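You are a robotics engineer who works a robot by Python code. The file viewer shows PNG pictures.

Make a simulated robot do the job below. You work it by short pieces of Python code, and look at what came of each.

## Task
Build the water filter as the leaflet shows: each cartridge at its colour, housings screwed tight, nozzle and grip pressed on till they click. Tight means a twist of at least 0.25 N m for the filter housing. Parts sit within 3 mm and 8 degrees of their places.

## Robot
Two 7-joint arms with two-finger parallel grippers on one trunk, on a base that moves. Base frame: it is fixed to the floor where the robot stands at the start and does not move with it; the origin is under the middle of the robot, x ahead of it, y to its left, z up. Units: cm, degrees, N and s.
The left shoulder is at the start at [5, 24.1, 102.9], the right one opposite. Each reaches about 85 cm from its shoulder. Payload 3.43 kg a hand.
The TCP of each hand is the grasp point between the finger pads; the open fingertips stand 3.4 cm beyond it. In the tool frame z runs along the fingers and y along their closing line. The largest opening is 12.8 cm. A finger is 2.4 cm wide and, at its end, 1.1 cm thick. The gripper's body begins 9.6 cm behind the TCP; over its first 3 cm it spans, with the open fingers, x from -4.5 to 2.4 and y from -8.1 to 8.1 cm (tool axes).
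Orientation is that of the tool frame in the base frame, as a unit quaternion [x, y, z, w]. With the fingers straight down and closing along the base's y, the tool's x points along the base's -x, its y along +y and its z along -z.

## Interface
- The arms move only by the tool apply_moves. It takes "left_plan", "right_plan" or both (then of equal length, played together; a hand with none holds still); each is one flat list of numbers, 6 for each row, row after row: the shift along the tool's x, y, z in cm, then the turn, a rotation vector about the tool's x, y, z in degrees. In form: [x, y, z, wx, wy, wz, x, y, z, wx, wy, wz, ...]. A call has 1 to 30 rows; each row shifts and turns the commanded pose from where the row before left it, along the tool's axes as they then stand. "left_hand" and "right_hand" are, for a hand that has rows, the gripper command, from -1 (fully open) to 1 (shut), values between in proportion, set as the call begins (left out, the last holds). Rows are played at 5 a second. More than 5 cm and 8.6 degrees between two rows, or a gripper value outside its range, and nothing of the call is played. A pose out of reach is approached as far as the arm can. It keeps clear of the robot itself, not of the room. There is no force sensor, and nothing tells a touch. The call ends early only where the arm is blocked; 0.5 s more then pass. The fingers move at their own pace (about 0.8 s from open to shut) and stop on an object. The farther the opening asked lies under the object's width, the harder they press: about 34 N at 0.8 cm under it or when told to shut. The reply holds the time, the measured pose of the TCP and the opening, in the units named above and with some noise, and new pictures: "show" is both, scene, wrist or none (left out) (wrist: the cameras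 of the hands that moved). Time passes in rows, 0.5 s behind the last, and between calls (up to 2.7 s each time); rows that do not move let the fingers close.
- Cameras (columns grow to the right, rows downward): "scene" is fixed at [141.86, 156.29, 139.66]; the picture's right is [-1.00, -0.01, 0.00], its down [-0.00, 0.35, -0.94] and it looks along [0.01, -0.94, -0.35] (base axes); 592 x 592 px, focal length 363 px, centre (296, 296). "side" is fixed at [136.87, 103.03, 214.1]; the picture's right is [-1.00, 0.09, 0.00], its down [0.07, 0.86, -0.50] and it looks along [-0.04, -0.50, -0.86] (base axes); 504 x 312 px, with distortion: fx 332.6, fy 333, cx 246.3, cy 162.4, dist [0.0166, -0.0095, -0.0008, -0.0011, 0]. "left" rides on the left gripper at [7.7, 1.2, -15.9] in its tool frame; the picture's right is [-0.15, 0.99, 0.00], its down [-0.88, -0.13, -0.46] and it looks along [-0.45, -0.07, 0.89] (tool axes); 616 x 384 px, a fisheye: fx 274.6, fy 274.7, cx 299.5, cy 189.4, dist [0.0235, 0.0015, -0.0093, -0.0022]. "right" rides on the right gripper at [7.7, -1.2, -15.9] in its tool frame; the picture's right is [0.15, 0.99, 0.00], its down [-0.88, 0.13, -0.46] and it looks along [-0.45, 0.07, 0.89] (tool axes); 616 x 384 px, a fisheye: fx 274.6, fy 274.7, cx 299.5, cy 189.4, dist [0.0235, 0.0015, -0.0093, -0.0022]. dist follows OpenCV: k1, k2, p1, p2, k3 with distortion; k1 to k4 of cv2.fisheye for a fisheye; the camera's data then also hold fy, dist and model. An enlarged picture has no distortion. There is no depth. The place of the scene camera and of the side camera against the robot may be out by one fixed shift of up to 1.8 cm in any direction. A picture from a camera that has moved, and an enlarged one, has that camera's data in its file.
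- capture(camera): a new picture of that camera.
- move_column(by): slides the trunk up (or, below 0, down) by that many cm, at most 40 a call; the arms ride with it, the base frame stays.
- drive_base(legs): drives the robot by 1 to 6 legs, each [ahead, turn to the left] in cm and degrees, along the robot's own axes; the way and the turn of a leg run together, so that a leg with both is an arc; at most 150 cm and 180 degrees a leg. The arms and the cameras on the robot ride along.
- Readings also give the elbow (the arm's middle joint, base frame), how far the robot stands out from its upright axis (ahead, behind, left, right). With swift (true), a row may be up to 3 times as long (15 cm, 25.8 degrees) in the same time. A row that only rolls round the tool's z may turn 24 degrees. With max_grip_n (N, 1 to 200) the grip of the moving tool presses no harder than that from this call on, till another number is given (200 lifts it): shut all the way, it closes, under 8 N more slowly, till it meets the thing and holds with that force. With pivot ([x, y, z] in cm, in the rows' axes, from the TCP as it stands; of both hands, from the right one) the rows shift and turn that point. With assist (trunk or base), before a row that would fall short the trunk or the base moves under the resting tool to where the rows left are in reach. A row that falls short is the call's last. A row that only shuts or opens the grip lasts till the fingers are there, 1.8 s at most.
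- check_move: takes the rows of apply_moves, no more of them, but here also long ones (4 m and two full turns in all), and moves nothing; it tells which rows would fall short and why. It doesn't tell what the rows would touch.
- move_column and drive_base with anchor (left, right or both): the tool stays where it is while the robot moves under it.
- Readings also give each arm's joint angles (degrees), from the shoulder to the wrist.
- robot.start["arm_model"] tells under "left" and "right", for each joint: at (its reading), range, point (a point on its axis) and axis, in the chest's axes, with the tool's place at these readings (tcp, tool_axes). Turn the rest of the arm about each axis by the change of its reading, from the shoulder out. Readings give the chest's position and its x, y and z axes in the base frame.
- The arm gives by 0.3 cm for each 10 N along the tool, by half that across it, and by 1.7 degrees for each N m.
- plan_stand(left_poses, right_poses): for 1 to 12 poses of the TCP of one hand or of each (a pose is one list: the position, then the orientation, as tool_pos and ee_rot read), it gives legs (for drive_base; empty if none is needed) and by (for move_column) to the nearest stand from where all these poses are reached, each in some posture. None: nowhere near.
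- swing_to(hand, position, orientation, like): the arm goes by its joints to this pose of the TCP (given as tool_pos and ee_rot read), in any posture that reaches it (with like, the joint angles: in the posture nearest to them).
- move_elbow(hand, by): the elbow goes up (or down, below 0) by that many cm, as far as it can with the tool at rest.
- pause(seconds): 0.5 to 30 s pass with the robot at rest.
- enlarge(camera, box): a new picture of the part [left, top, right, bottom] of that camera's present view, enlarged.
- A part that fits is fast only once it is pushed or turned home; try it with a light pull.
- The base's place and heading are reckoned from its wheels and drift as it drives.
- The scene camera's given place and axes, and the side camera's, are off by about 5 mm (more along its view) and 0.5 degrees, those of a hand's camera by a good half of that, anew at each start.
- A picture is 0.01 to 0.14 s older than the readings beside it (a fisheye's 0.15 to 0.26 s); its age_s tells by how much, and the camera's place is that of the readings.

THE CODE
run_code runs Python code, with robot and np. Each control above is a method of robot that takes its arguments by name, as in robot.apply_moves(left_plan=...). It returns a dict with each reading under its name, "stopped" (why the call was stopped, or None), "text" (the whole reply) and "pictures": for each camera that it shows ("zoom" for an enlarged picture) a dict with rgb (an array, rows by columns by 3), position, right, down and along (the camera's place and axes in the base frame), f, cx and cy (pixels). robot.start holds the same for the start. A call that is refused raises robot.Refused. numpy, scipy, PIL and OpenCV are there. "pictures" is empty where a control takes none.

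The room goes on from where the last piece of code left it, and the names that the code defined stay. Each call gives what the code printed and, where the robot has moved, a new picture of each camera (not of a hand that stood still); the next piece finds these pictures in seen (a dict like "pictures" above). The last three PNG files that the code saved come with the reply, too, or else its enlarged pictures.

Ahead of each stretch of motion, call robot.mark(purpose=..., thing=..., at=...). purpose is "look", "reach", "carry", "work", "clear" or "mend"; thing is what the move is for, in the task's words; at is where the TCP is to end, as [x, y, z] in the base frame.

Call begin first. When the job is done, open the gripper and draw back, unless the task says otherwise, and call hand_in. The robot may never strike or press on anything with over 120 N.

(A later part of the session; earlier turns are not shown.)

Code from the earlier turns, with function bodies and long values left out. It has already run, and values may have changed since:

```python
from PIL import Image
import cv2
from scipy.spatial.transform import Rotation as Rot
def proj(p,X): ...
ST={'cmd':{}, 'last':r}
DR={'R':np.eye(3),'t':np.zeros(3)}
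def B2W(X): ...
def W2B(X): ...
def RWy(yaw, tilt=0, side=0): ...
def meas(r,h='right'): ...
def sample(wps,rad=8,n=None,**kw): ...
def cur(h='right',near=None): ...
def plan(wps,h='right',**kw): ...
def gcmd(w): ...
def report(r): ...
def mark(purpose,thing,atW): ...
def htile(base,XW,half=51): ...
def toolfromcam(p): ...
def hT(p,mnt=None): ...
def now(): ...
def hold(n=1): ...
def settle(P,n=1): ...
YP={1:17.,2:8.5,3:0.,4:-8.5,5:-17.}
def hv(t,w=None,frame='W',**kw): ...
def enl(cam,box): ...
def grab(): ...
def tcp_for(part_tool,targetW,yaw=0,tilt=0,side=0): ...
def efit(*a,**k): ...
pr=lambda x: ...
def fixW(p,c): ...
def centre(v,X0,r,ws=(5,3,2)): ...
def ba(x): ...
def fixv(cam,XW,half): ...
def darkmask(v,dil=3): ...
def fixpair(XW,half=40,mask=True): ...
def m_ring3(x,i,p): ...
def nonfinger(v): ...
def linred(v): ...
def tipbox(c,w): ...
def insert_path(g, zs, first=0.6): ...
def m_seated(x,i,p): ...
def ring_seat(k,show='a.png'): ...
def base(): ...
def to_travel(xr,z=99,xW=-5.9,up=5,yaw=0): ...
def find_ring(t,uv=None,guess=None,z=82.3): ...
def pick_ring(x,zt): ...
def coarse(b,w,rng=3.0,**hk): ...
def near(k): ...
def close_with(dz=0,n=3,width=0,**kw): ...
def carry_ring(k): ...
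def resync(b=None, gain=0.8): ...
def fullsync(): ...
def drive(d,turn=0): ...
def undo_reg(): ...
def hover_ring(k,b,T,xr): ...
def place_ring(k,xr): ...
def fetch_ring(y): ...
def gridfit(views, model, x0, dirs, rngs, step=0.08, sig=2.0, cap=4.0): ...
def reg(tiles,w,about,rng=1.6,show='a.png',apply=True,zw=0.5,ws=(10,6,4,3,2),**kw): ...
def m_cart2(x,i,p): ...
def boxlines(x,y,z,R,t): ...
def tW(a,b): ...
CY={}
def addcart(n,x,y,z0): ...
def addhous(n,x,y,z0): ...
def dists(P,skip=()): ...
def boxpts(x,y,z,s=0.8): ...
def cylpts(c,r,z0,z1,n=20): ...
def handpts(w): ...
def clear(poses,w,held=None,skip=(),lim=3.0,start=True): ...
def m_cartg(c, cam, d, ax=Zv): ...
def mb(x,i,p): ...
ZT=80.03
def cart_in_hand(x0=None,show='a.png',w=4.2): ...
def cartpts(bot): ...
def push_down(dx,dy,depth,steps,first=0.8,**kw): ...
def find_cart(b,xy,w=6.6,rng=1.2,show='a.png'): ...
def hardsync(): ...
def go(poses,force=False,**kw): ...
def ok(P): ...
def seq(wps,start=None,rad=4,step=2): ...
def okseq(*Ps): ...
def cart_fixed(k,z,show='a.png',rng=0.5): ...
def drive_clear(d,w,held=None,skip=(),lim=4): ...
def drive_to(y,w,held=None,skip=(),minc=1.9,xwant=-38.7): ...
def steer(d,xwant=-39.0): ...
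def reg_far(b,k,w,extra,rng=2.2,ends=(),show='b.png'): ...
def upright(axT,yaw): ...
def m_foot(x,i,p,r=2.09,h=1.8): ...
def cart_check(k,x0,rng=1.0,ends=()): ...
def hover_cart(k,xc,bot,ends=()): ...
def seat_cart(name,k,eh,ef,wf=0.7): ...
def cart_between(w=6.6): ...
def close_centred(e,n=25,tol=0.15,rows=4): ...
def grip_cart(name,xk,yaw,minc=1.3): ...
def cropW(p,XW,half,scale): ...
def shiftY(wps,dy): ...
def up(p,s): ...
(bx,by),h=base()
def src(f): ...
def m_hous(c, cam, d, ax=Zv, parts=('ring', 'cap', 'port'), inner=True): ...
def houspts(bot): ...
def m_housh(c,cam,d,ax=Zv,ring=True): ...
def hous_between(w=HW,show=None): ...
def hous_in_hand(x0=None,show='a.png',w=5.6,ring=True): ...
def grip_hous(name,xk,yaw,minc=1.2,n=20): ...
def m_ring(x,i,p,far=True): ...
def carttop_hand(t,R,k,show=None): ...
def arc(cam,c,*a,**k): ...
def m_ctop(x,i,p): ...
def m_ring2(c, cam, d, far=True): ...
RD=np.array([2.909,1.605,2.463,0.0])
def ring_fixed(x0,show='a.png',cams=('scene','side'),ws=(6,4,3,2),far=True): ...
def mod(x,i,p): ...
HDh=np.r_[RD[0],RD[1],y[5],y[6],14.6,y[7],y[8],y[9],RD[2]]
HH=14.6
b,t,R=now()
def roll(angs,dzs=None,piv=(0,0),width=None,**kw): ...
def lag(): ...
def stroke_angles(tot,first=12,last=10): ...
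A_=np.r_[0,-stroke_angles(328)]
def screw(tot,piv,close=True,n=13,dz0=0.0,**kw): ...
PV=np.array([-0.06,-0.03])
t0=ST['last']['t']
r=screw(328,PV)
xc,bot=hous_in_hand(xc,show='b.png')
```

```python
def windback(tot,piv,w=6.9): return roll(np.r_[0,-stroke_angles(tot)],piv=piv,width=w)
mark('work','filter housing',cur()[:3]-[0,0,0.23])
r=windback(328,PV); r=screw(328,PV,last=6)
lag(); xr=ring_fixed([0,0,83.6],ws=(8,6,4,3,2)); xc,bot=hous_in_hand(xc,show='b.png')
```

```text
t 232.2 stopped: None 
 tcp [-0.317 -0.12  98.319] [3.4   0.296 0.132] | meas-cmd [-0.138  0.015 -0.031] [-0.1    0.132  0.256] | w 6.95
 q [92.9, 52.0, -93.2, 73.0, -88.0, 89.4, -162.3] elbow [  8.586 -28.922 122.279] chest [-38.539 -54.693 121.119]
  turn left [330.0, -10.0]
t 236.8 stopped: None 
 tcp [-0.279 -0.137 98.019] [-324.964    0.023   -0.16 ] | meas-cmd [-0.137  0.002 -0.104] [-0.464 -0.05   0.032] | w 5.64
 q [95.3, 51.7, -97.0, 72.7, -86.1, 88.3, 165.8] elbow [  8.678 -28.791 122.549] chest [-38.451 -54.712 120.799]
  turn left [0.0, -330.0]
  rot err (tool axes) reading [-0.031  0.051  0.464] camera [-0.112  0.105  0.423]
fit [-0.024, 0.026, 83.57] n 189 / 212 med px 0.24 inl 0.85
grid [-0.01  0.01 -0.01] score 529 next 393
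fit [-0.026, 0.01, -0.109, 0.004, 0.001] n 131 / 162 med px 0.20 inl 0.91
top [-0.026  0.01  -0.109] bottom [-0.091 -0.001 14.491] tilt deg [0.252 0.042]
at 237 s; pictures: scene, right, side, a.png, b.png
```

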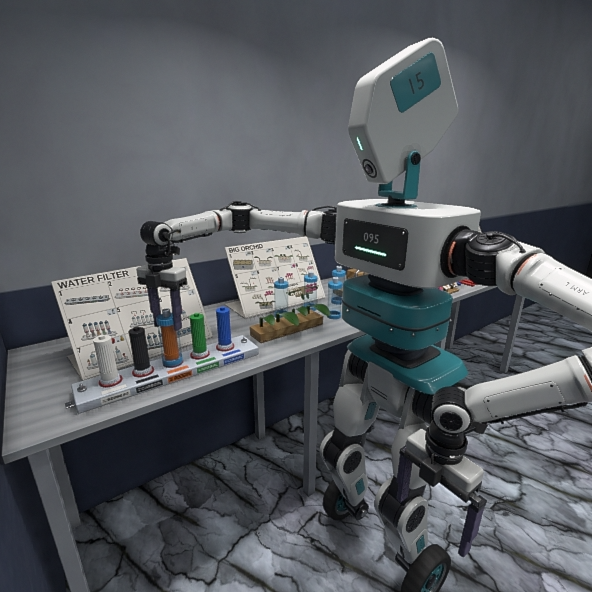

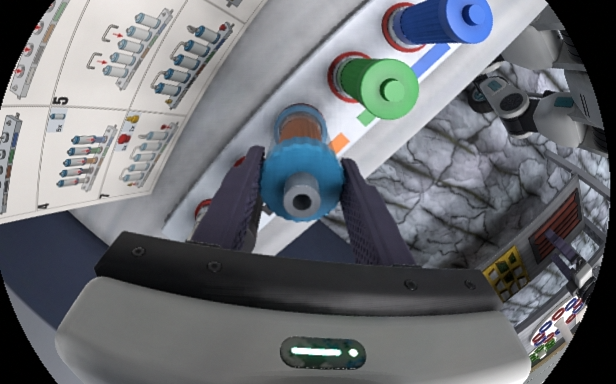

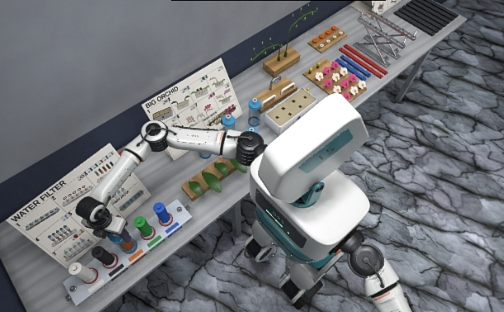

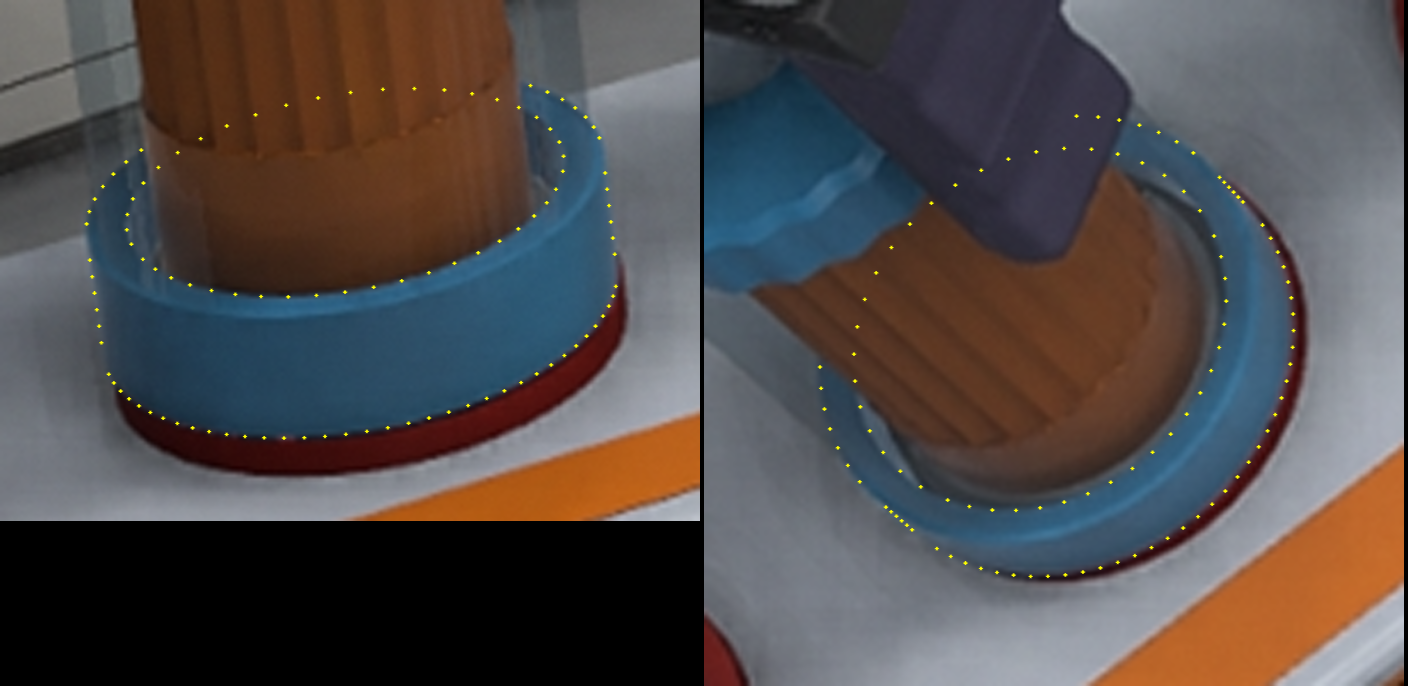

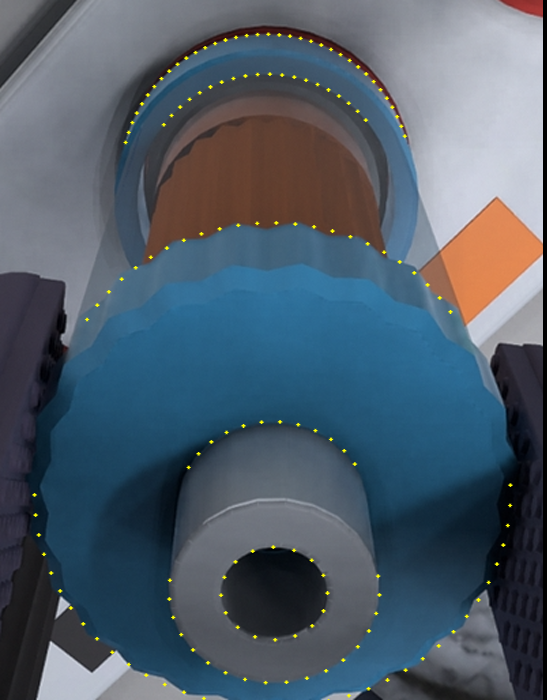

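```python
def knurl(show=None):
    # phase of the 24 knurls about the housing axis, in the tool frame (deg, mod 15)
    t=enl('right',[230,80,370,220]); v=hT(t); x,_=ST['xc'],None
    th=np.radians(np.arange(100,260,0.5)); im=cv2.GaussianBlur(t['rgb'].astype(np.float32),(0,0),1.0); rs=np.arange(2.55,3.05,0.01); out=[]
    P=np.stack([x[0]+rs[None]*np.cos(th)[:,None],x[1]+rs[None]*np.sin(th)[:,None],np.full((len(th),len(rs)),x[2]+0.1)],-1)
    uv=proj(v,P.reshape(-1,3)).reshape(len(th),len(rs),2).astype(np.float32)
    S=cv2.remap(im,uv[...,0]-0.5,uv[...,1]-0.5,cv2.INTER_LINEAR,borderMode=cv2.BORDER_REPLICATE); bl=(S[...,2]-S[...,0])/(S[...,2]+S[...,0]+1)
    s=(bl>0.3).sum(1).astype(float); s-=np.polyval(np.polyfit(th,s,4),th); z=(s*np.exp(1j*24*th)).mean()
    ph=np.degrees(np.angle(z))/24%15; print('  knurl phase %.2f amp %.2f'%(ph,abs(z))); return ph
mark('work','filter housing',cur()[:3]-[0,0,0.08])
r=windback(235,PV); ST['xc']=hous_between(6.9); k0=knurl()
A_=np.r_[0,10,20,22,22,20,12,8,4,2,0]; r=roll(A_,A_*0.25/360,piv=PV,width=0,max_grip_n=13)
lag(); xr=ring_fixed([0,0,83.5],ws=(8,6,4,3,2)); xc,bot=hous_in_hand(xc,show='b.png'); ST['xc']=xc; k1=knurl()
```

```text
t 239.8 stopped: None 
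 tcp [-0.369  0.152 98.179] [-89.47   -0.148   0.31 ] | meas-cmd [-0.156  0.195  0.056] [ 0.031 -0.263  0.14 ] | w 6.85
 q [92.0, 51.7, -92.3, 72.4, -88.5, 89.5, -69.5] elbow [  8.57  -28.654 121.689] chest [-38.529 -54.777 121.289]
  turn left [240.0, -100.0]
grid [-0.22 -0.14  0.06] score 538 next 453
fit [-0.183, -0.096, 0.021] n 128 / 162 med px 0.70 inl 0.64
  knurl phase 1.97 amp 2.62
t 242.9 stopped: None 
 tcp [-0.316 -0.006 98.099] [-208.788   -0.124   -0.104] | meas-cmd [-0.219  0.029  0.059] [ 0.712  0.081 -0.119] | w 5.67
 q [93.7, 51.6, -95.3, 72.3, -87.2, 88.4, 49.7] elbow [  8.664 -28.422 122.569] chest [-38.486 -54.787 121.279]
  turn left [120.0, -220.0]
  rot err (tool axes) reading [ 0.122 -0.081 -0.712] camera [-0.044 -0.107 -0.452]
fit [-0.007, 0.019, 83.483] n 187 / 212 med px 0.27 inl 0.83
grid [-0.15  0.01 -0.01] score 480 next 372
fit [-0.178, 0.011, -0.076, 0.003, 0.001] n 125 / 162 med px 0.36 inl 0.87
top [-0.178  0.011 -0.076] bottom [-0.226 -0.001 14.524] tilt deg [0.189 0.047]
  knurl phase 14.06 amp 1.22
at 243 s; pictures: scene, right, side, a.png, b.png
```

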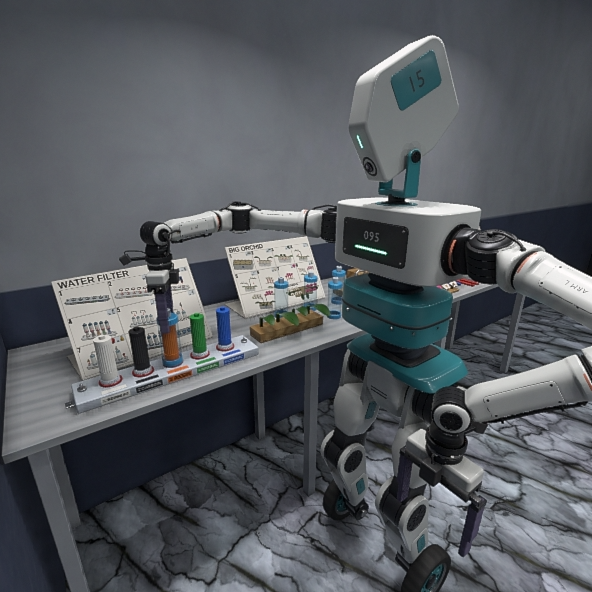

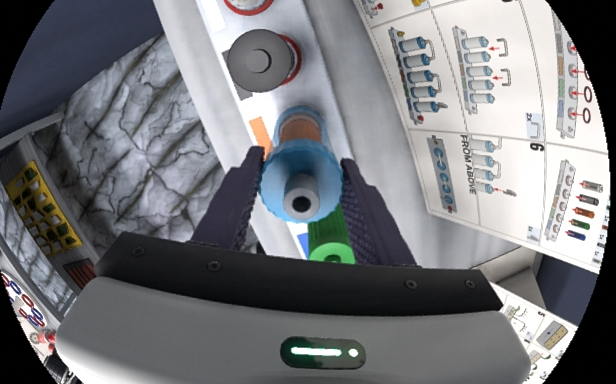

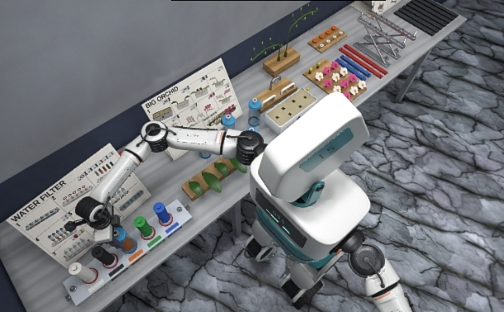

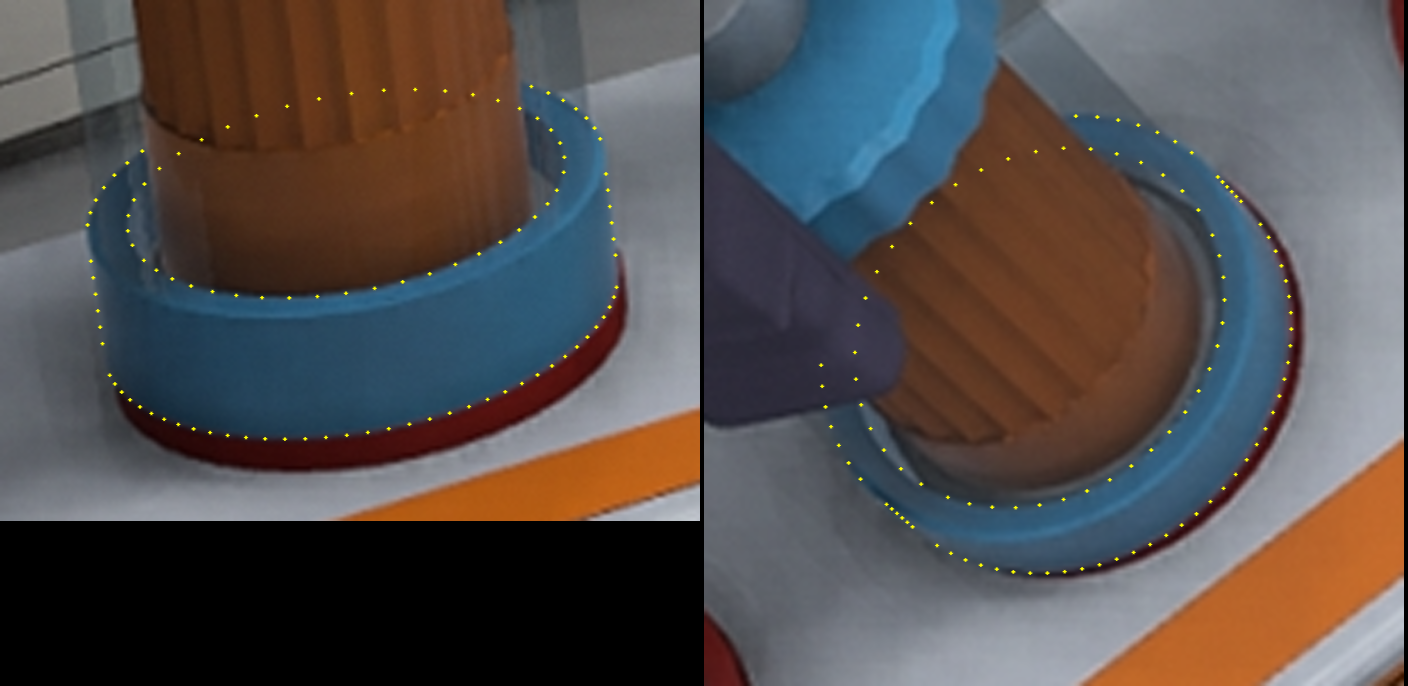

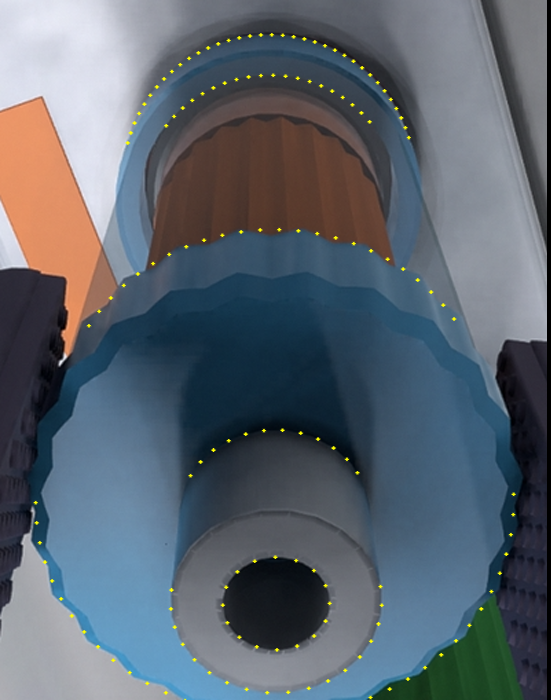

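```python
def lagn(n=6):
    Rm=ST['cmd']['right'][1]; E=[np.degrees(Rot.from_matrix(Rm.T@toolfromcam(grab())[1]).as_rotvec())[2] for _ in range(n)]
    er=np.degrees(Rot.from_matrix(Rm.T@meas(ST['last'])[1]).as_rotvec())[2]
    print('  twist lag: camera',np.round(E,2),'reading %.2f'%er); return -(np.mean(E)*2+er)/3
lagn(); T0=ST['tile']['rgb'].copy()
mark('work','filter housing',cur()[:3])
r=roll([0,4,5,3,0],piv=xc[:2],max_grip_n=19,width=0)
print(lagn()); xr=ring_fixed([0,0,83.5],ws=(4,3,2),show=None); xc,bot=hous_in_hand(xc,show=None); ST['xc']=xc; k1=knurl()
Image.fromarray(np.hstack([T0,ST['tile']['rgb']])).save('a.png')
```

```text
twist lag: camera [-0.45 -0.45 -0.45 -0.45 -0.45 -0.45] reading -0.71
t 244.0 stopped: None 
 tcp [-0.261 -0.05  98.039] [-219.919   -0.228   -0.117] | meas-cmd [-0.196  0.005 -0.001] [ 1.582 -0.024 -0.089] | w 5.61
 q [93.6, 51.9, -95.1, 73.0, -87.4, 88.4, 61.1] elbow [  8.804 -28.841 122.399] chest [-38.515 -54.776 121.269]
  turn left [110.0, -230.0]
  twist lag: camera [-1.46 -1.46 -1.46 -1.46 -1.46 -1.46] reading -1.58
1.503214965225453
fit [-0.031, 0.023, 83.496] n 189 / 212 med px 0.30 inl 0.82
grid [0.06 0.01 0.13] score 487 next 388
fit [-0.06, 0.019, -0.046, 0.005, 0.0] n 134 / 162 med px 0.31 inl 0.84
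top [-0.06   0.019 -0.046] bottom [-0.133  0.013 14.553] tilt deg [0.288 0.026]
  knurl phase 3.02 amp 1.78
at 244 s; pictures: scene, right, side, a.png
```

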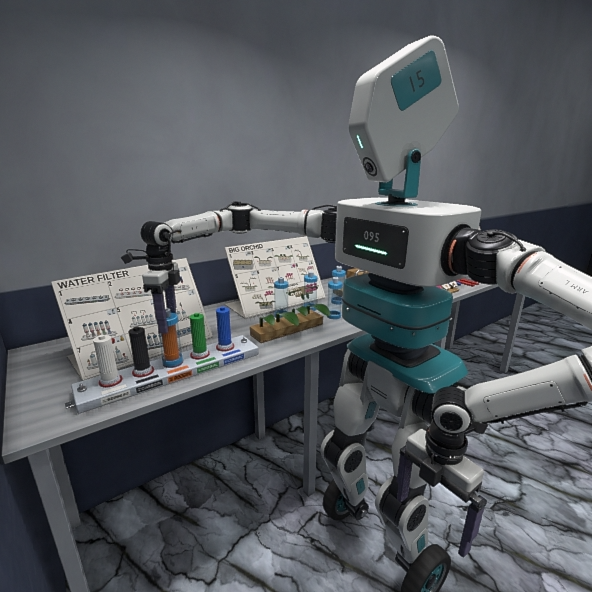

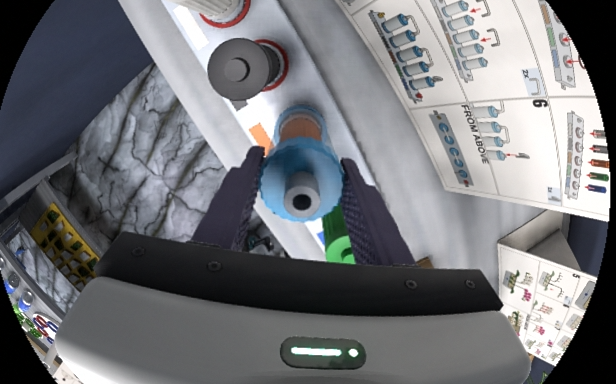

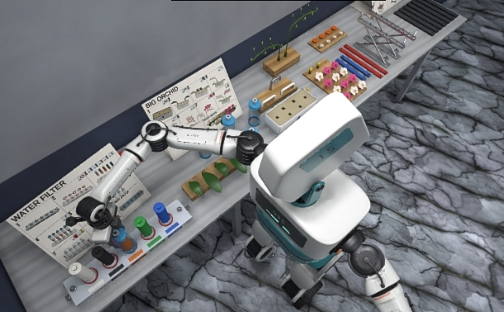

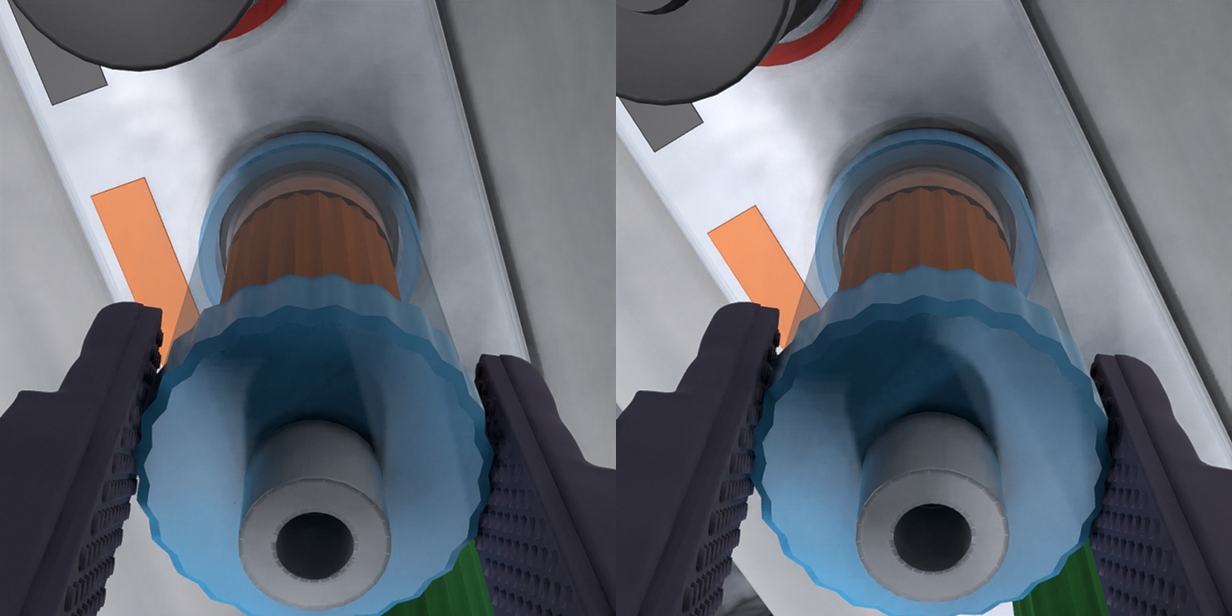

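```python
def go_roll(P,width=None,wait=False,**kw):
    # positions and yaw from P, tool z axis kept: pure roll rows (24 deg each allowed)
    p,Rm=ST['cmd']['right']; y=cur()[3]; rows=[np.zeros(6)] if wait else []
    for q in P:
        p2=W2B(q[:3]); a=y-q[3]; rows.append(np.r_[Rm.T@(p2-p),0,0,a]); p=p2; Rm=Rm@Rot.from_euler('z',a,degrees=True).as_matrix(); y=q[3]
    rows=np.array(rows); s=robot.check_move(right_plan=rows.ravel().tolist())['text']; assert s.startswith('every row'),s
    a=dict(right_plan=rows.ravel().tolist(),**kw)
    if width is not None: a['right_hand']=gcmd(width)
    r=robot.apply_moves(**a); ST['cmd']['right']=(p,Rm); ST['yawright']=y; report(r)
    if r['stopped']: print(r['text'])
    return r
def with_yaw(P,y0,y1,w0=(0.25,0.7),w1=(0.7,0.3)):
    n=len(P); w=np.ones(n); w[:len(w0)]=w0; w[-len(w1):]=w1; P=P.copy(); P[:,3]=y0+(y1-y0)*np.cumsum(w)/w.sum(); assert abs(y1-y0)/w.sum()<23.9,(abs(y1-y0)/w.sum()); return P
def leave_path(g,n=None):
    c=cur(); cc=c.copy(); g2=np.r_[g[:3],c[3:]]; P=sample([cc,cc+[0,0,8.3,0,0,0],g2],rad=3.0,v0=1.2,v1=0.8,n=n)
    return with_yaw(P,c[3],g[3])
addhous('H3',0,0,83.48); del CY['c3']; HW=7.6
g=np.array([16.5,-20,102.5,-35,0,0]); P=leave_path(g,n=11); print(np.round(P[:,:4],1)); cl=clear(P,HW,skip=('H3',)); clear(P[3:],HW,start=False); print(ok(P))
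```

```text
[[  -0.1   -0.1   99.1 -216.3]
 [  -0.1   -0.1  101.4 -201.7]
 [   0.1   -0.3  104.9 -180.9]
 [   2.5   -3.1  105.8 -160. ]
 [   5.    -6.2  105.2 -139.2]
 [   7.6   -9.3  104.6 -118.4]
 [  10.2  -12.4  104.   -97.5]
 [  12.8  -15.5  103.4  -76.7]
 [  14.8  -18.   102.9  -55.8]
 [  16.1  -19.5  102.6  -41.3]
 [  16.5  -20.   102.5  -35. ]]
clearance {}
clearance {}
OK
at 244 s; pictures: scene, side
```

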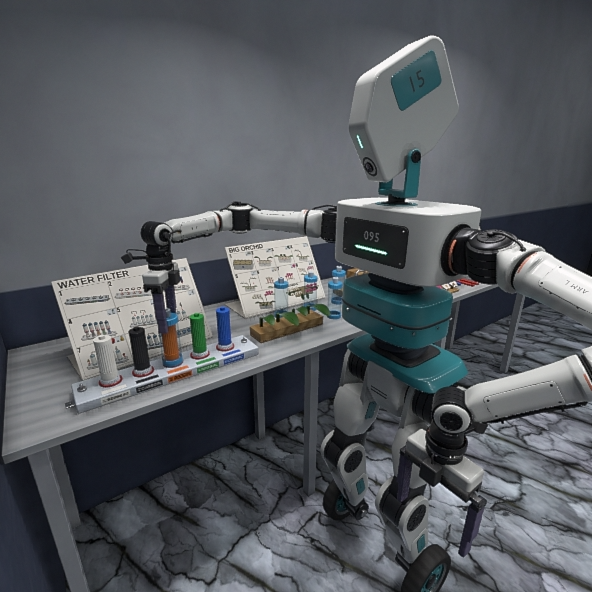

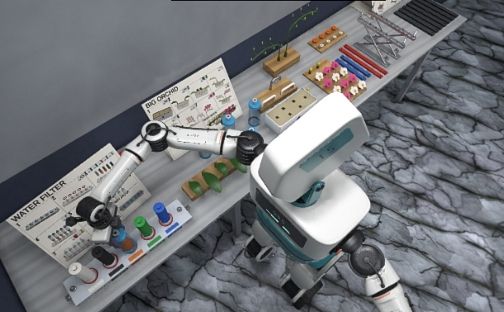

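```python
mark('clear','filter housing',g); r=go_roll(P,width=HW,wait=True)
h=np.array(CY['h2'][0][:2]); mark('reach','filter housing',[h[0],h[1],94.6])
r=drive_to(h[1]-0.3,HW)
b,t,R=now()
def find_hous(b,xy,w=HW,rng=2.2,show='a.png'):
    t=htile(b,[*xy,90],62); v=hv(t,w)
    mod=lambda x,i,p:m_housh(x,p['position'],HDh)
    x0=gridfit([v],mod,[*xy,ZT],np.eye(3)[:2],(rng,rng),step=0.07)
    return efit([v],mod,x0,ws=(8,5,3,2),thr=1.0,show=show,prior=lambda x:np.array([(x[2]-ZT)*20]))
xk=find_hous(b,h)
```

```text
Traceback (most recent call last):
  File "code121", line 1, in <module>
    mark('clear','filter housing',g); r=go_roll(P,width=HW,wait=True)
                                        ~~~~~~~^^^^^^^^^^^^^^^^^^^^^^
  File "code120", line 9, in go_roll
    r=robot.apply_moves(**a); ST['cmd']['right']=(p,Rm); ST['yawright']=y; report(r)
Refused: row 3 steps farther than a row can; nothing moved
at 244 s; pictures: scene, side
```

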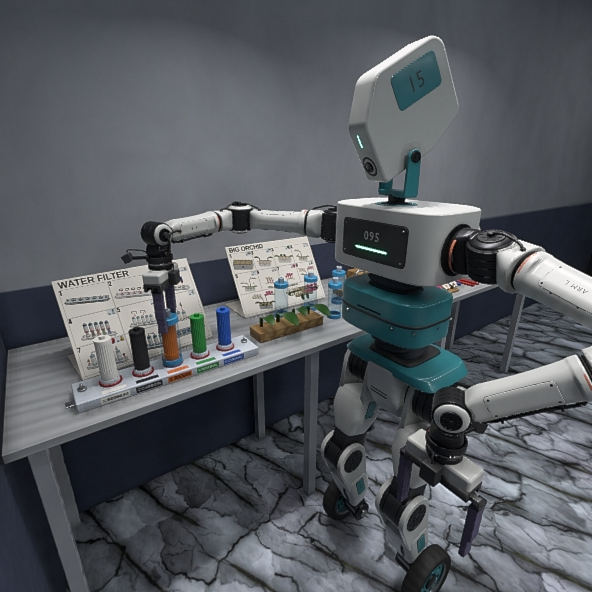

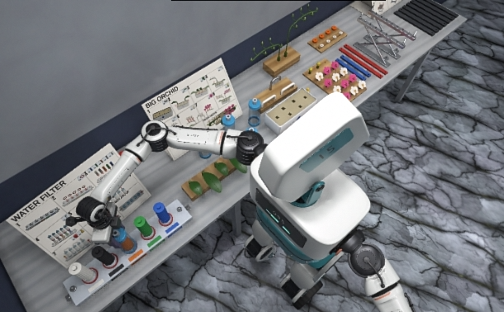

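```python
def with_yaw(P,y0,y1,w0=(0.35,0.8),w1=(0.8,0.4)):
    n=len(P); w=np.ones(n); w[:len(w0)]=w0; w[-len(w1):]=w1; P=P.copy(); P[:,3]=y0+(y1-y0)*np.cumsum(w)/w.sum(); assert abs(y1-y0)/w.sum()<8.55,(abs(y1-y0)/w.sum()); return P
def leave_path(g,n=None,rise=8.3):
    c=cur(); cc=c.copy(); g2=np.r_[g[:3],c[3],0,0]; P=sample([cc,cc+[0,0,rise,0,0,0],g2],rad=3.0,v0=1.2,v1=0.8,n=n)
    return with_yaw(P,c[3],g[3])
g=np.array([16.5,-20,102.5,-125,0,0]); P=leave_path(g,n=13); cl=clear(P,HW,skip=('H3',)); clear(P[3:],HW,start=False); print(ok(P))
mark('clear','filter housing',g); r=go(np.vstack([hold(1),P]),width=HW)
h=np.array(CY['h2'][0][:2]); mark('reach','filter housing',[h[0],h[1],94.6])
r=drive_to(h[1]-0.3,HW)
b,t,R=now()
def find_hous(b,xy,w=HW,rng=2.2,show='a.png'):
    t=htile(b,[*xy,90],62); v=hv(t,w)
    mod=lambda x,i,p:m_housh(x,p['position'],HDh)
    x0=gridfit([v],mod,[*xy,ZT],np.eye(3)[:2],(rng,rng),step=0.07)
    return efit([v],mod,x0,ws=(8,5,3,2),thr=1.0,show=show,prior=lambda x:np.array([(x[2]-ZT)*20]))
xk=find_hous(b,h)
```

```text
clearance {}
clearance {'H3': (2.3, [2.1, -2.7, 105.8, -190.5])}
OK
t 247.7 stopped: None 
 tcp [ 16.214 -19.989 102.469] [-124.895    0.162   -0.005] | meas-cmd [-0.286  0.011 -0.031] [ 0.105  0.162 -0.005] | w 7.61
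 q [97.7, 93.8, -88.4, 98.2, -89.2, 99.4, -50.5] elbow [ 16.516 -49.701 121.109] chest [-38.529 -54.777 121.269]
clearance {'h2': (2.5, [16.5, -45.4, 102.5, -125.0])}
moved 29.463748912859 heading 38.777026779896644 -> 38.258919731124315
t 249.8 stopped: None 
 tcp [ 16.538 -50.14  102.509] [-125.465   -0.       0.   ] | meas-cmd [-0.314 -0.177  0.009] [0.054 0.    0.   ] | w 7.61
 q [97.7, 94.0, -88.4, 98.2, -89.1, 99.3, -50.5] elbow [ 16.829 -79.881 121.449] chest [-38.49  -84.241 121.269]
(array([-38.49 , -84.241]), np.float64(-0.28445739014341886))
now [ 16.786 -50.23  102.623] [-125.6     -0.039   -0.032] | -cmd [ 0.124 -0.045  0.057] [-0.071 -0.024 -0.019]
grid [-0.03 -0.45] score 606 next 289
fit [16.476, -50.065, 80.018] n 127 / 162 med px 0.47 inl 0.66
at 250 s; pictures: scene, right, left, side, a.png
```

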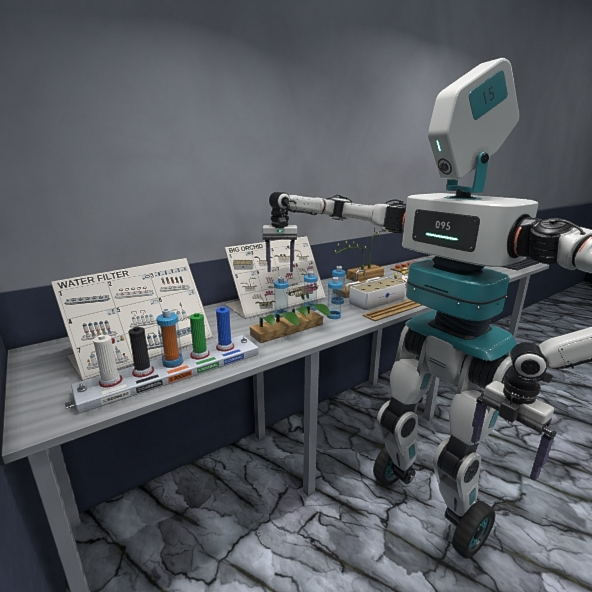

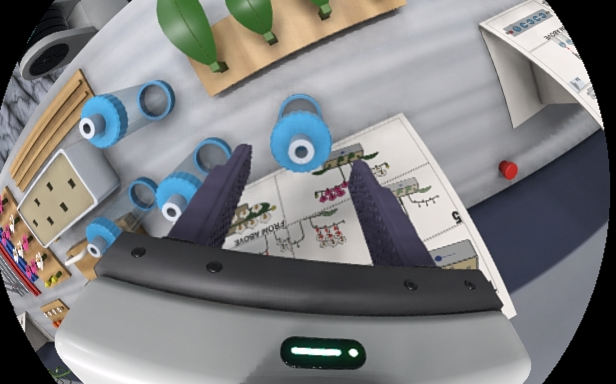

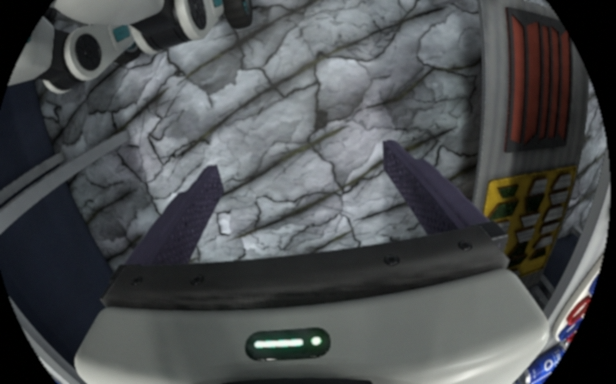

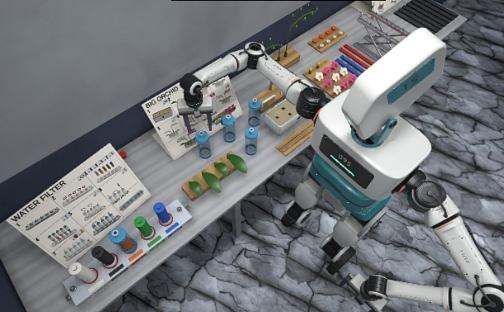

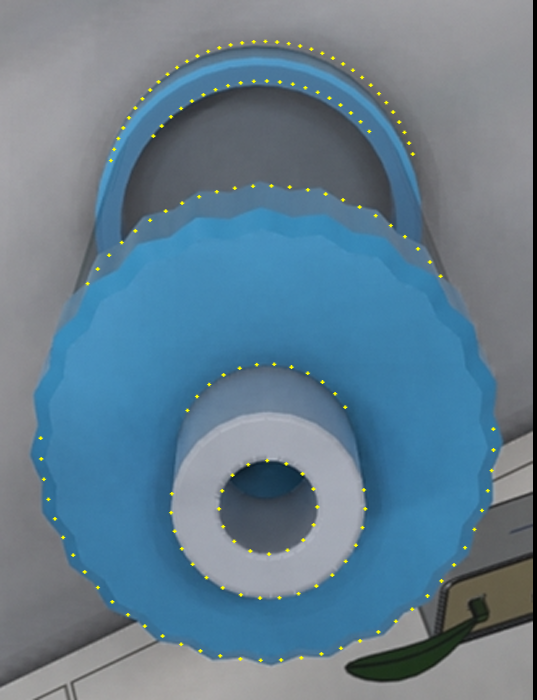

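```python
def grip_hous(name,xk,dyaw=28,minc=1.2,n=20):
    c=cur(); g=np.array([xk[0],xk[1],ZT+HH,c[3],0,0])
    P=plan([g+[0,0,5.5,0,0,0],g],rad=2.0,v0=1.0,v1=0.5,acc=1.1,vmax=3.0); dy=min(dyaw,8.4*(len(P)-1.65))
    P=settle(with_yaw(P,c[3],c[3]+dy),2); cl=clear(P,HW,skip=(name,)); assert all(v[0]>minc for v in cl.values())
    mark('reach','filter housing',g); r=go(P)
    e=hous_between(HW); assert np.abs(e[:2]).max()<0.9
    if np.hypot(*e[:2])>0.12:
        c=cur(); c[:3]+=RWy(*c[3:])@np.array([e[0],e[1],0]); print('centre by',e[:2]); r=go(np.array([c]*4),width=0,max_grip_n=n,force=True)
    else: r=go(hold(1),width=0,max_grip_n=n)
    assert 5.2<r['right_gripper_width']<6.2
    del CY[name]
    return hous_in_hand()
xc,bot=grip_hous('h2',[xk[0],-49.85])
```

```text
clearance {}
t 252.1 stopped: None 
 tcp [ 16.32  -49.787  94.549] [-97.621  -0.056   0.1  ] | meas-cmd [-0.156  0.063 -0.081] [-0.091 -0.056  0.1  ] | w 7.61
 q [89.1, 93.6, -94.6, 98.1, -90.6, 84.5, -78.0] elbow [ 16.815 -79.626 120.889] chest [-38.542 -84.468 121.229]
grid [-0.06 -0.38 -0.02] score 573 next 479
fit [-0.092, -0.38, 0.089] n 139 / 162 med px 0.51 inl 0.68
centre by [-0.092 -0.38 ]
t 253.2 stopped: None 
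 tcp [ 16.464 -50.247  94.689] [-97.621  -0.1    -0.056] | meas-cmd [-0.053 -0.008  0.059] [-0.091 -0.1   -0.056] | w 5.62
 q [89.0, 94.3, -94.4, 98.8, -90.6, 84.7, -78.1] elbow [ 16.953 -80.287 120.949] chest [-38.542 -84.468 121.229]
grid [-0.08 -0.06  0.06] score 535 next 457
fit [-0.035, -0.035, 0.055, 0.003, 0.01] n 131 / 162 med px 0.25 inl 0.85
top [-0.035 -0.035  0.055] bottom [-0.081 -0.176 14.654] tilt deg [0.18  0.556]
at 253 s; pictures: scene, right, side, a.png
```

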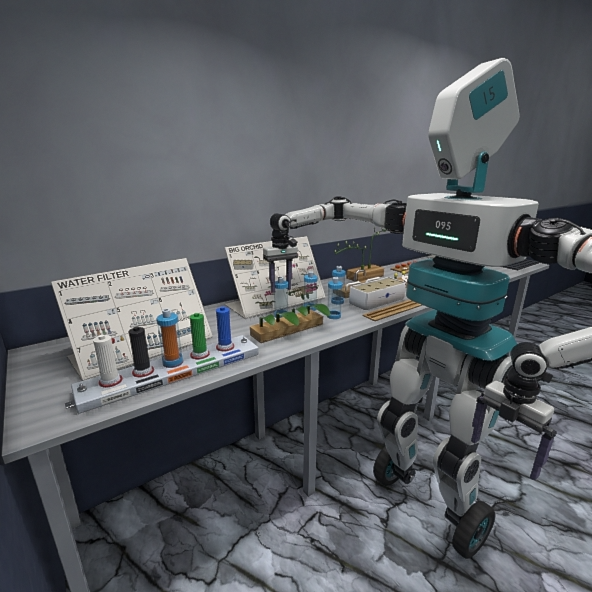

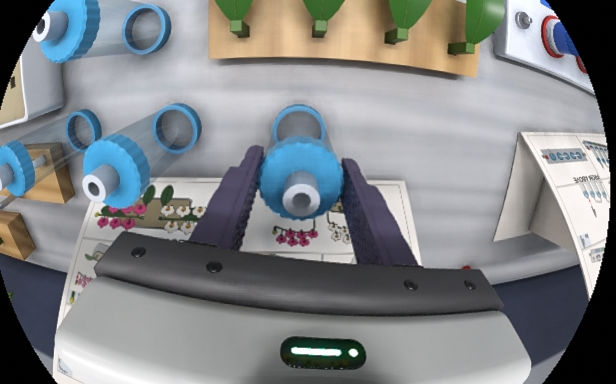

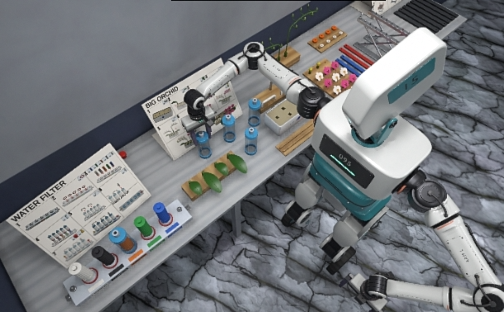

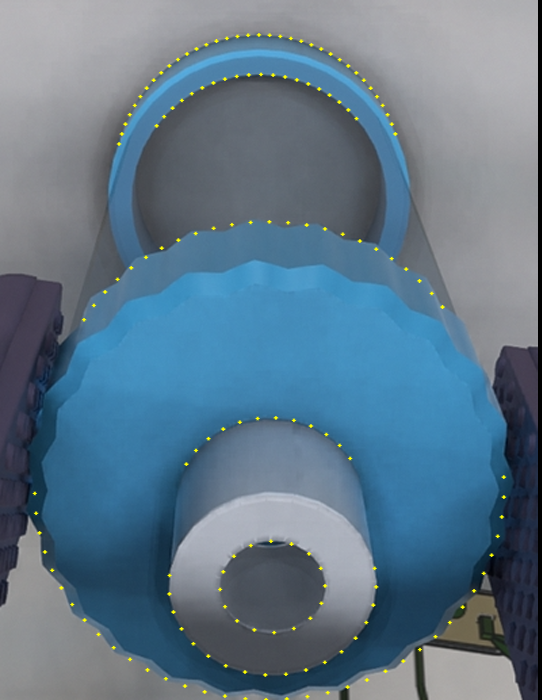

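```python
def lift_path(x=9.5,rx=50,yaw=-28,z=113.2,via=None,n=None):
    c=cur(); by=base()[0][1]; g=np.array([x,by+rx,z,c[3],0,0]); m=via if via is not None else (c[:3]+g[:3])/2*[1,1,0]+[0,0,z-3.0]
    P=sample([c,c+[0,0,5,0,0,0],np.r_[m,c[3],0,0],g],rad=6,v0=1.2,v1=0.8,vmax=3.8,n=n)
    dy=min(yaw-c[3],8.4*(len(P)-1.65)); return with_yaw(P,c[3],c[3]+dy)
def reg_ring(bot,rng=2.0,show='a.png',cams=('scene','side')):
    b,t,R=now(); x0=t+R@bot; fv=[fixv(cn,x0+[0,0,1],40) for cn in cams]; mod=lambda x,i,p:m_ring2(x,p['position'],RD)
    x1=gridfit(fv,mod,x0,np.eye(3),(rng*0.6,rng,0.3),step=0.1)
    x=efit(fv,mod,x1,ws=(6,4,3,2),thr=1.0,show=show,prior=lambda x:(x-x1)*1.0); print('ring (fixed) - predicted',x-x0); return x-x0
P=lift_path(); print(len(P),ok(P),P[-1]); cl=clear(P[2:],5.7,held=houspts(bot),start=False); assert all(v[0]>1.5 for v in cl.values())
k=1; mark('carry','filter housing',[0,YP[k],99.1]); r=go(P)
r=drive_to(YP[k]-5,5.7,held=houspts(bot))
xc,bot=hous_in_hand(xc,show=None); d=reg_ring(bot)
```

```text
10 OK [  9.5   -34.468 113.2   -28.      0.      0.   ]
clearance {'leaves': (1.6, [15.4, -47.7, 102.7, -75.5])}
t 255.8 stopped: None 
 tcp [  9.42  -34.471 113.139] [-28.103   0.228  -0.021] | meas-cmd [-0.08  -0.003 -0.061] [-0.103  0.228 -0.021] | w 5.64
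 q [104.8, 58.7, -83.2, 66.4, -90.9, 110.8, -144.2] elbow [ 11.624 -62.437 125.849] chest [-38.528 -84.466 121.229]
clearance {'H3': (3.9, [9.5, 0.4, 113.2, -28.0])}
moved 45.95581464842072 heading 38.258919731124315 -> 38.26341855253375
t 258.4 stopped: None 
 tcp [  9.642  11.482 112.979] [-28.103   0.104  -0.125] | meas-cmd [-0.154 -0.009 -0.221] [-0.107  0.104 -0.125] | w 5.64
 q [104.8, 58.6, -83.2, 66.3, -90.9, 110.8, -144.1] elbow [ 11.671 -16.817 126.019] chest [-38.228 -38.511 121.109]
(array([-38.228, -38.511]), np.float64(-0.2799585687339772))
grid [-0.08  0.08  0.2 ] score 532 next 433
fit [-0.041, 0.029, 0.067, 0.003, 0.012] n 136 / 162 med px 0.14 inl 0.86
top [-0.041  0.029  0.067] bottom [-0.09  -0.139 14.666] tilt deg [0.194 0.66 ]
now [  9.78   11.482 112.946] [-28.313   0.158  -0.2  ] | -cmd [ 0.069  0.    -0.016] [-0.148  0.053 -0.07 ]
grid [ 0.3 -0.6  0. ] score 797 next 657
fit [10.292, 10.944, 98.296] n 211 / 212 med px 0.29 inl 0.93
ring (fixed) - predicted [ 0.282 -0.563  0.015]
at 258 s; pictures: scene, right, left, side, a.png
```

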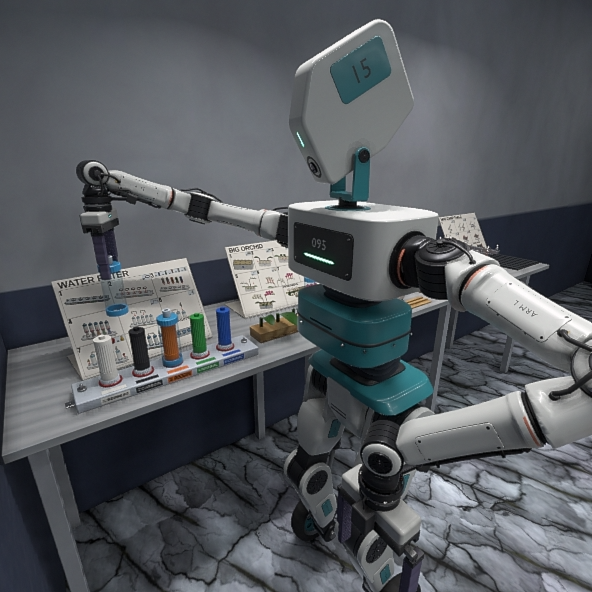

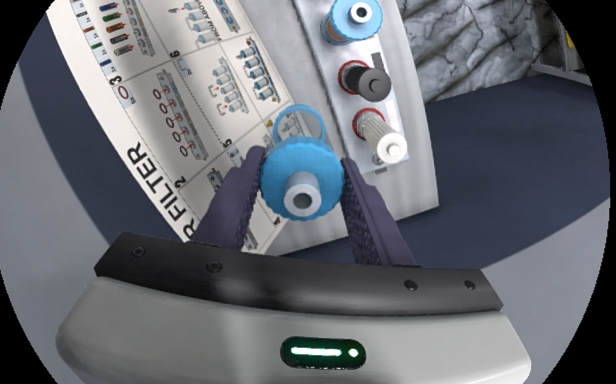

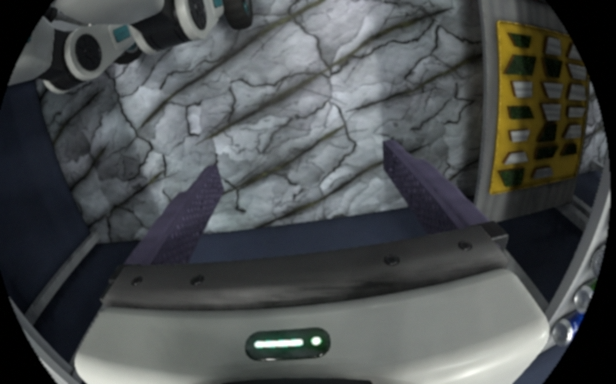

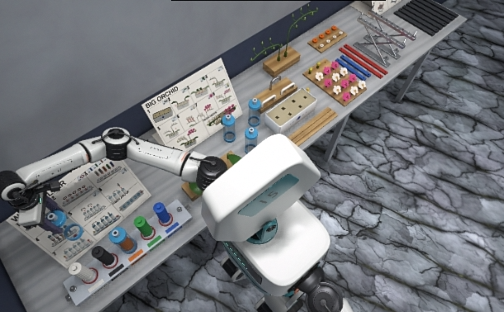

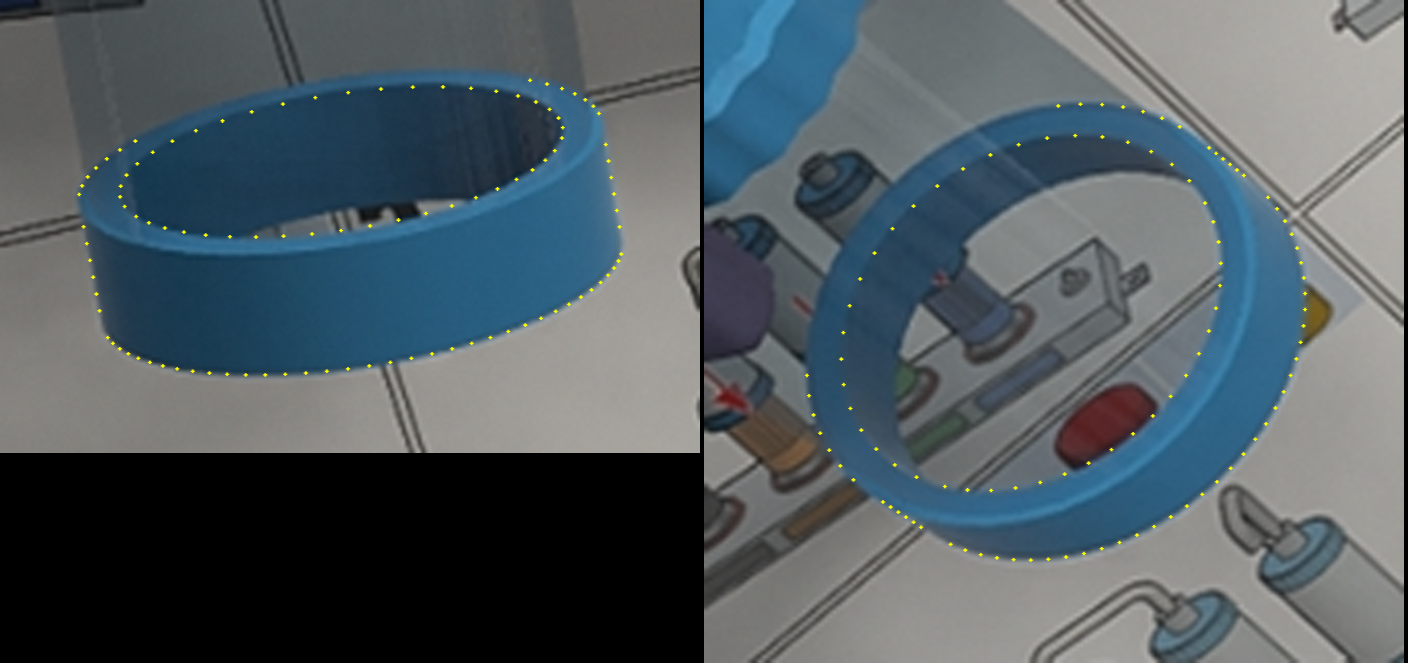

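```python
DR['t']=DR['t']+d*[1,1,0]
def hover_hous(k,xc,bot,yaw=3,via=None):
    ts=upright([xc[3],xc[4],-1],yaw); g=tcp_for(bot,[0,YP[k],96.9+0.8],yaw,*ts); c=cur()
    w=[g+[0,0,max(0.6,c[2]-g[2]),0,0,0],g] if via is None else [np.r_[via,c[2],(c[3]+yaw)/2,0,0],g+[0,0,max(0.6,c[2]-g[2]),0,0,0],g]
    P=settle(plan(w,rad=2.5,v0=1.2,v1=0.4,acc=1.2),2); cl=clear(P,5.7,held=houspts(bot)); assert all(v[0]>(0.6 if n=='c%d'%k else 1.3) for n,v in cl.items())
    mark('carry','filter housing',[0,YP[k],99.1]); r=go(P)
    xc,bot=hous_in_hand(xc,show=None); b,t,R=now(); xr=ring_fixed(t+R@bot); ct=carttop_hand(t,R,k,show='b.png')
    print('fixed',xr-[0,YP[k],0],'hand rel',(t+R@bot)[:2]-ct); return xc,bot,xr,(t+R@bot)[:2]-ct
xc,bot,xr,eh=hover_hous(k,xc,bot)
```

```text
clearance {'c1': (1.1, [0.0, 17.0, 112.4, 3.0])}
t 260.4 stopped: None 
 tcp [ -0.005  16.784 112.269] [3.038 0.056 0.469] | meas-cmd [-0.036 -0.177 -0.098] [ 0.038  0.25  -0.191] | w 5.64
 q [102.4, 43.3, -82.5, 58.9, -89.9, 108.2, -167.0] elbow [  6.2   -11.007 126.439] chest [-37.979 -39.227 121.199]
grid [-0.08  0.01  0.2 ] score 535 next 400
fit [-0.044, 0.029, 0.072, 0.003, 0.011] n 138 / 162 med px 0.17 inl 0.85
top [-0.044  0.029  0.072] bottom [-0.088 -0.137 14.671] tilt deg [0.173 0.653]
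now [  0.051  16.702 112.275] [2.918 0.038 0.524] | -cmd [ 0.019 -0.259 -0.092] [-0.082  0.232 -0.137]
fit [0.231, 17.024, 97.686] n 208 / 212 med px 0.12 inl 0.96
grid [-0.24  0.06] score 123 next 77
fit [-0.294, 17.096] n 36 / 40 med px 0.41 inl 0.75
fixed [ 0.231  0.024 97.686] hand rel [ 0.343 -0.296]
at 260 s; pictures: scene, right, side, a.png, b.png
```

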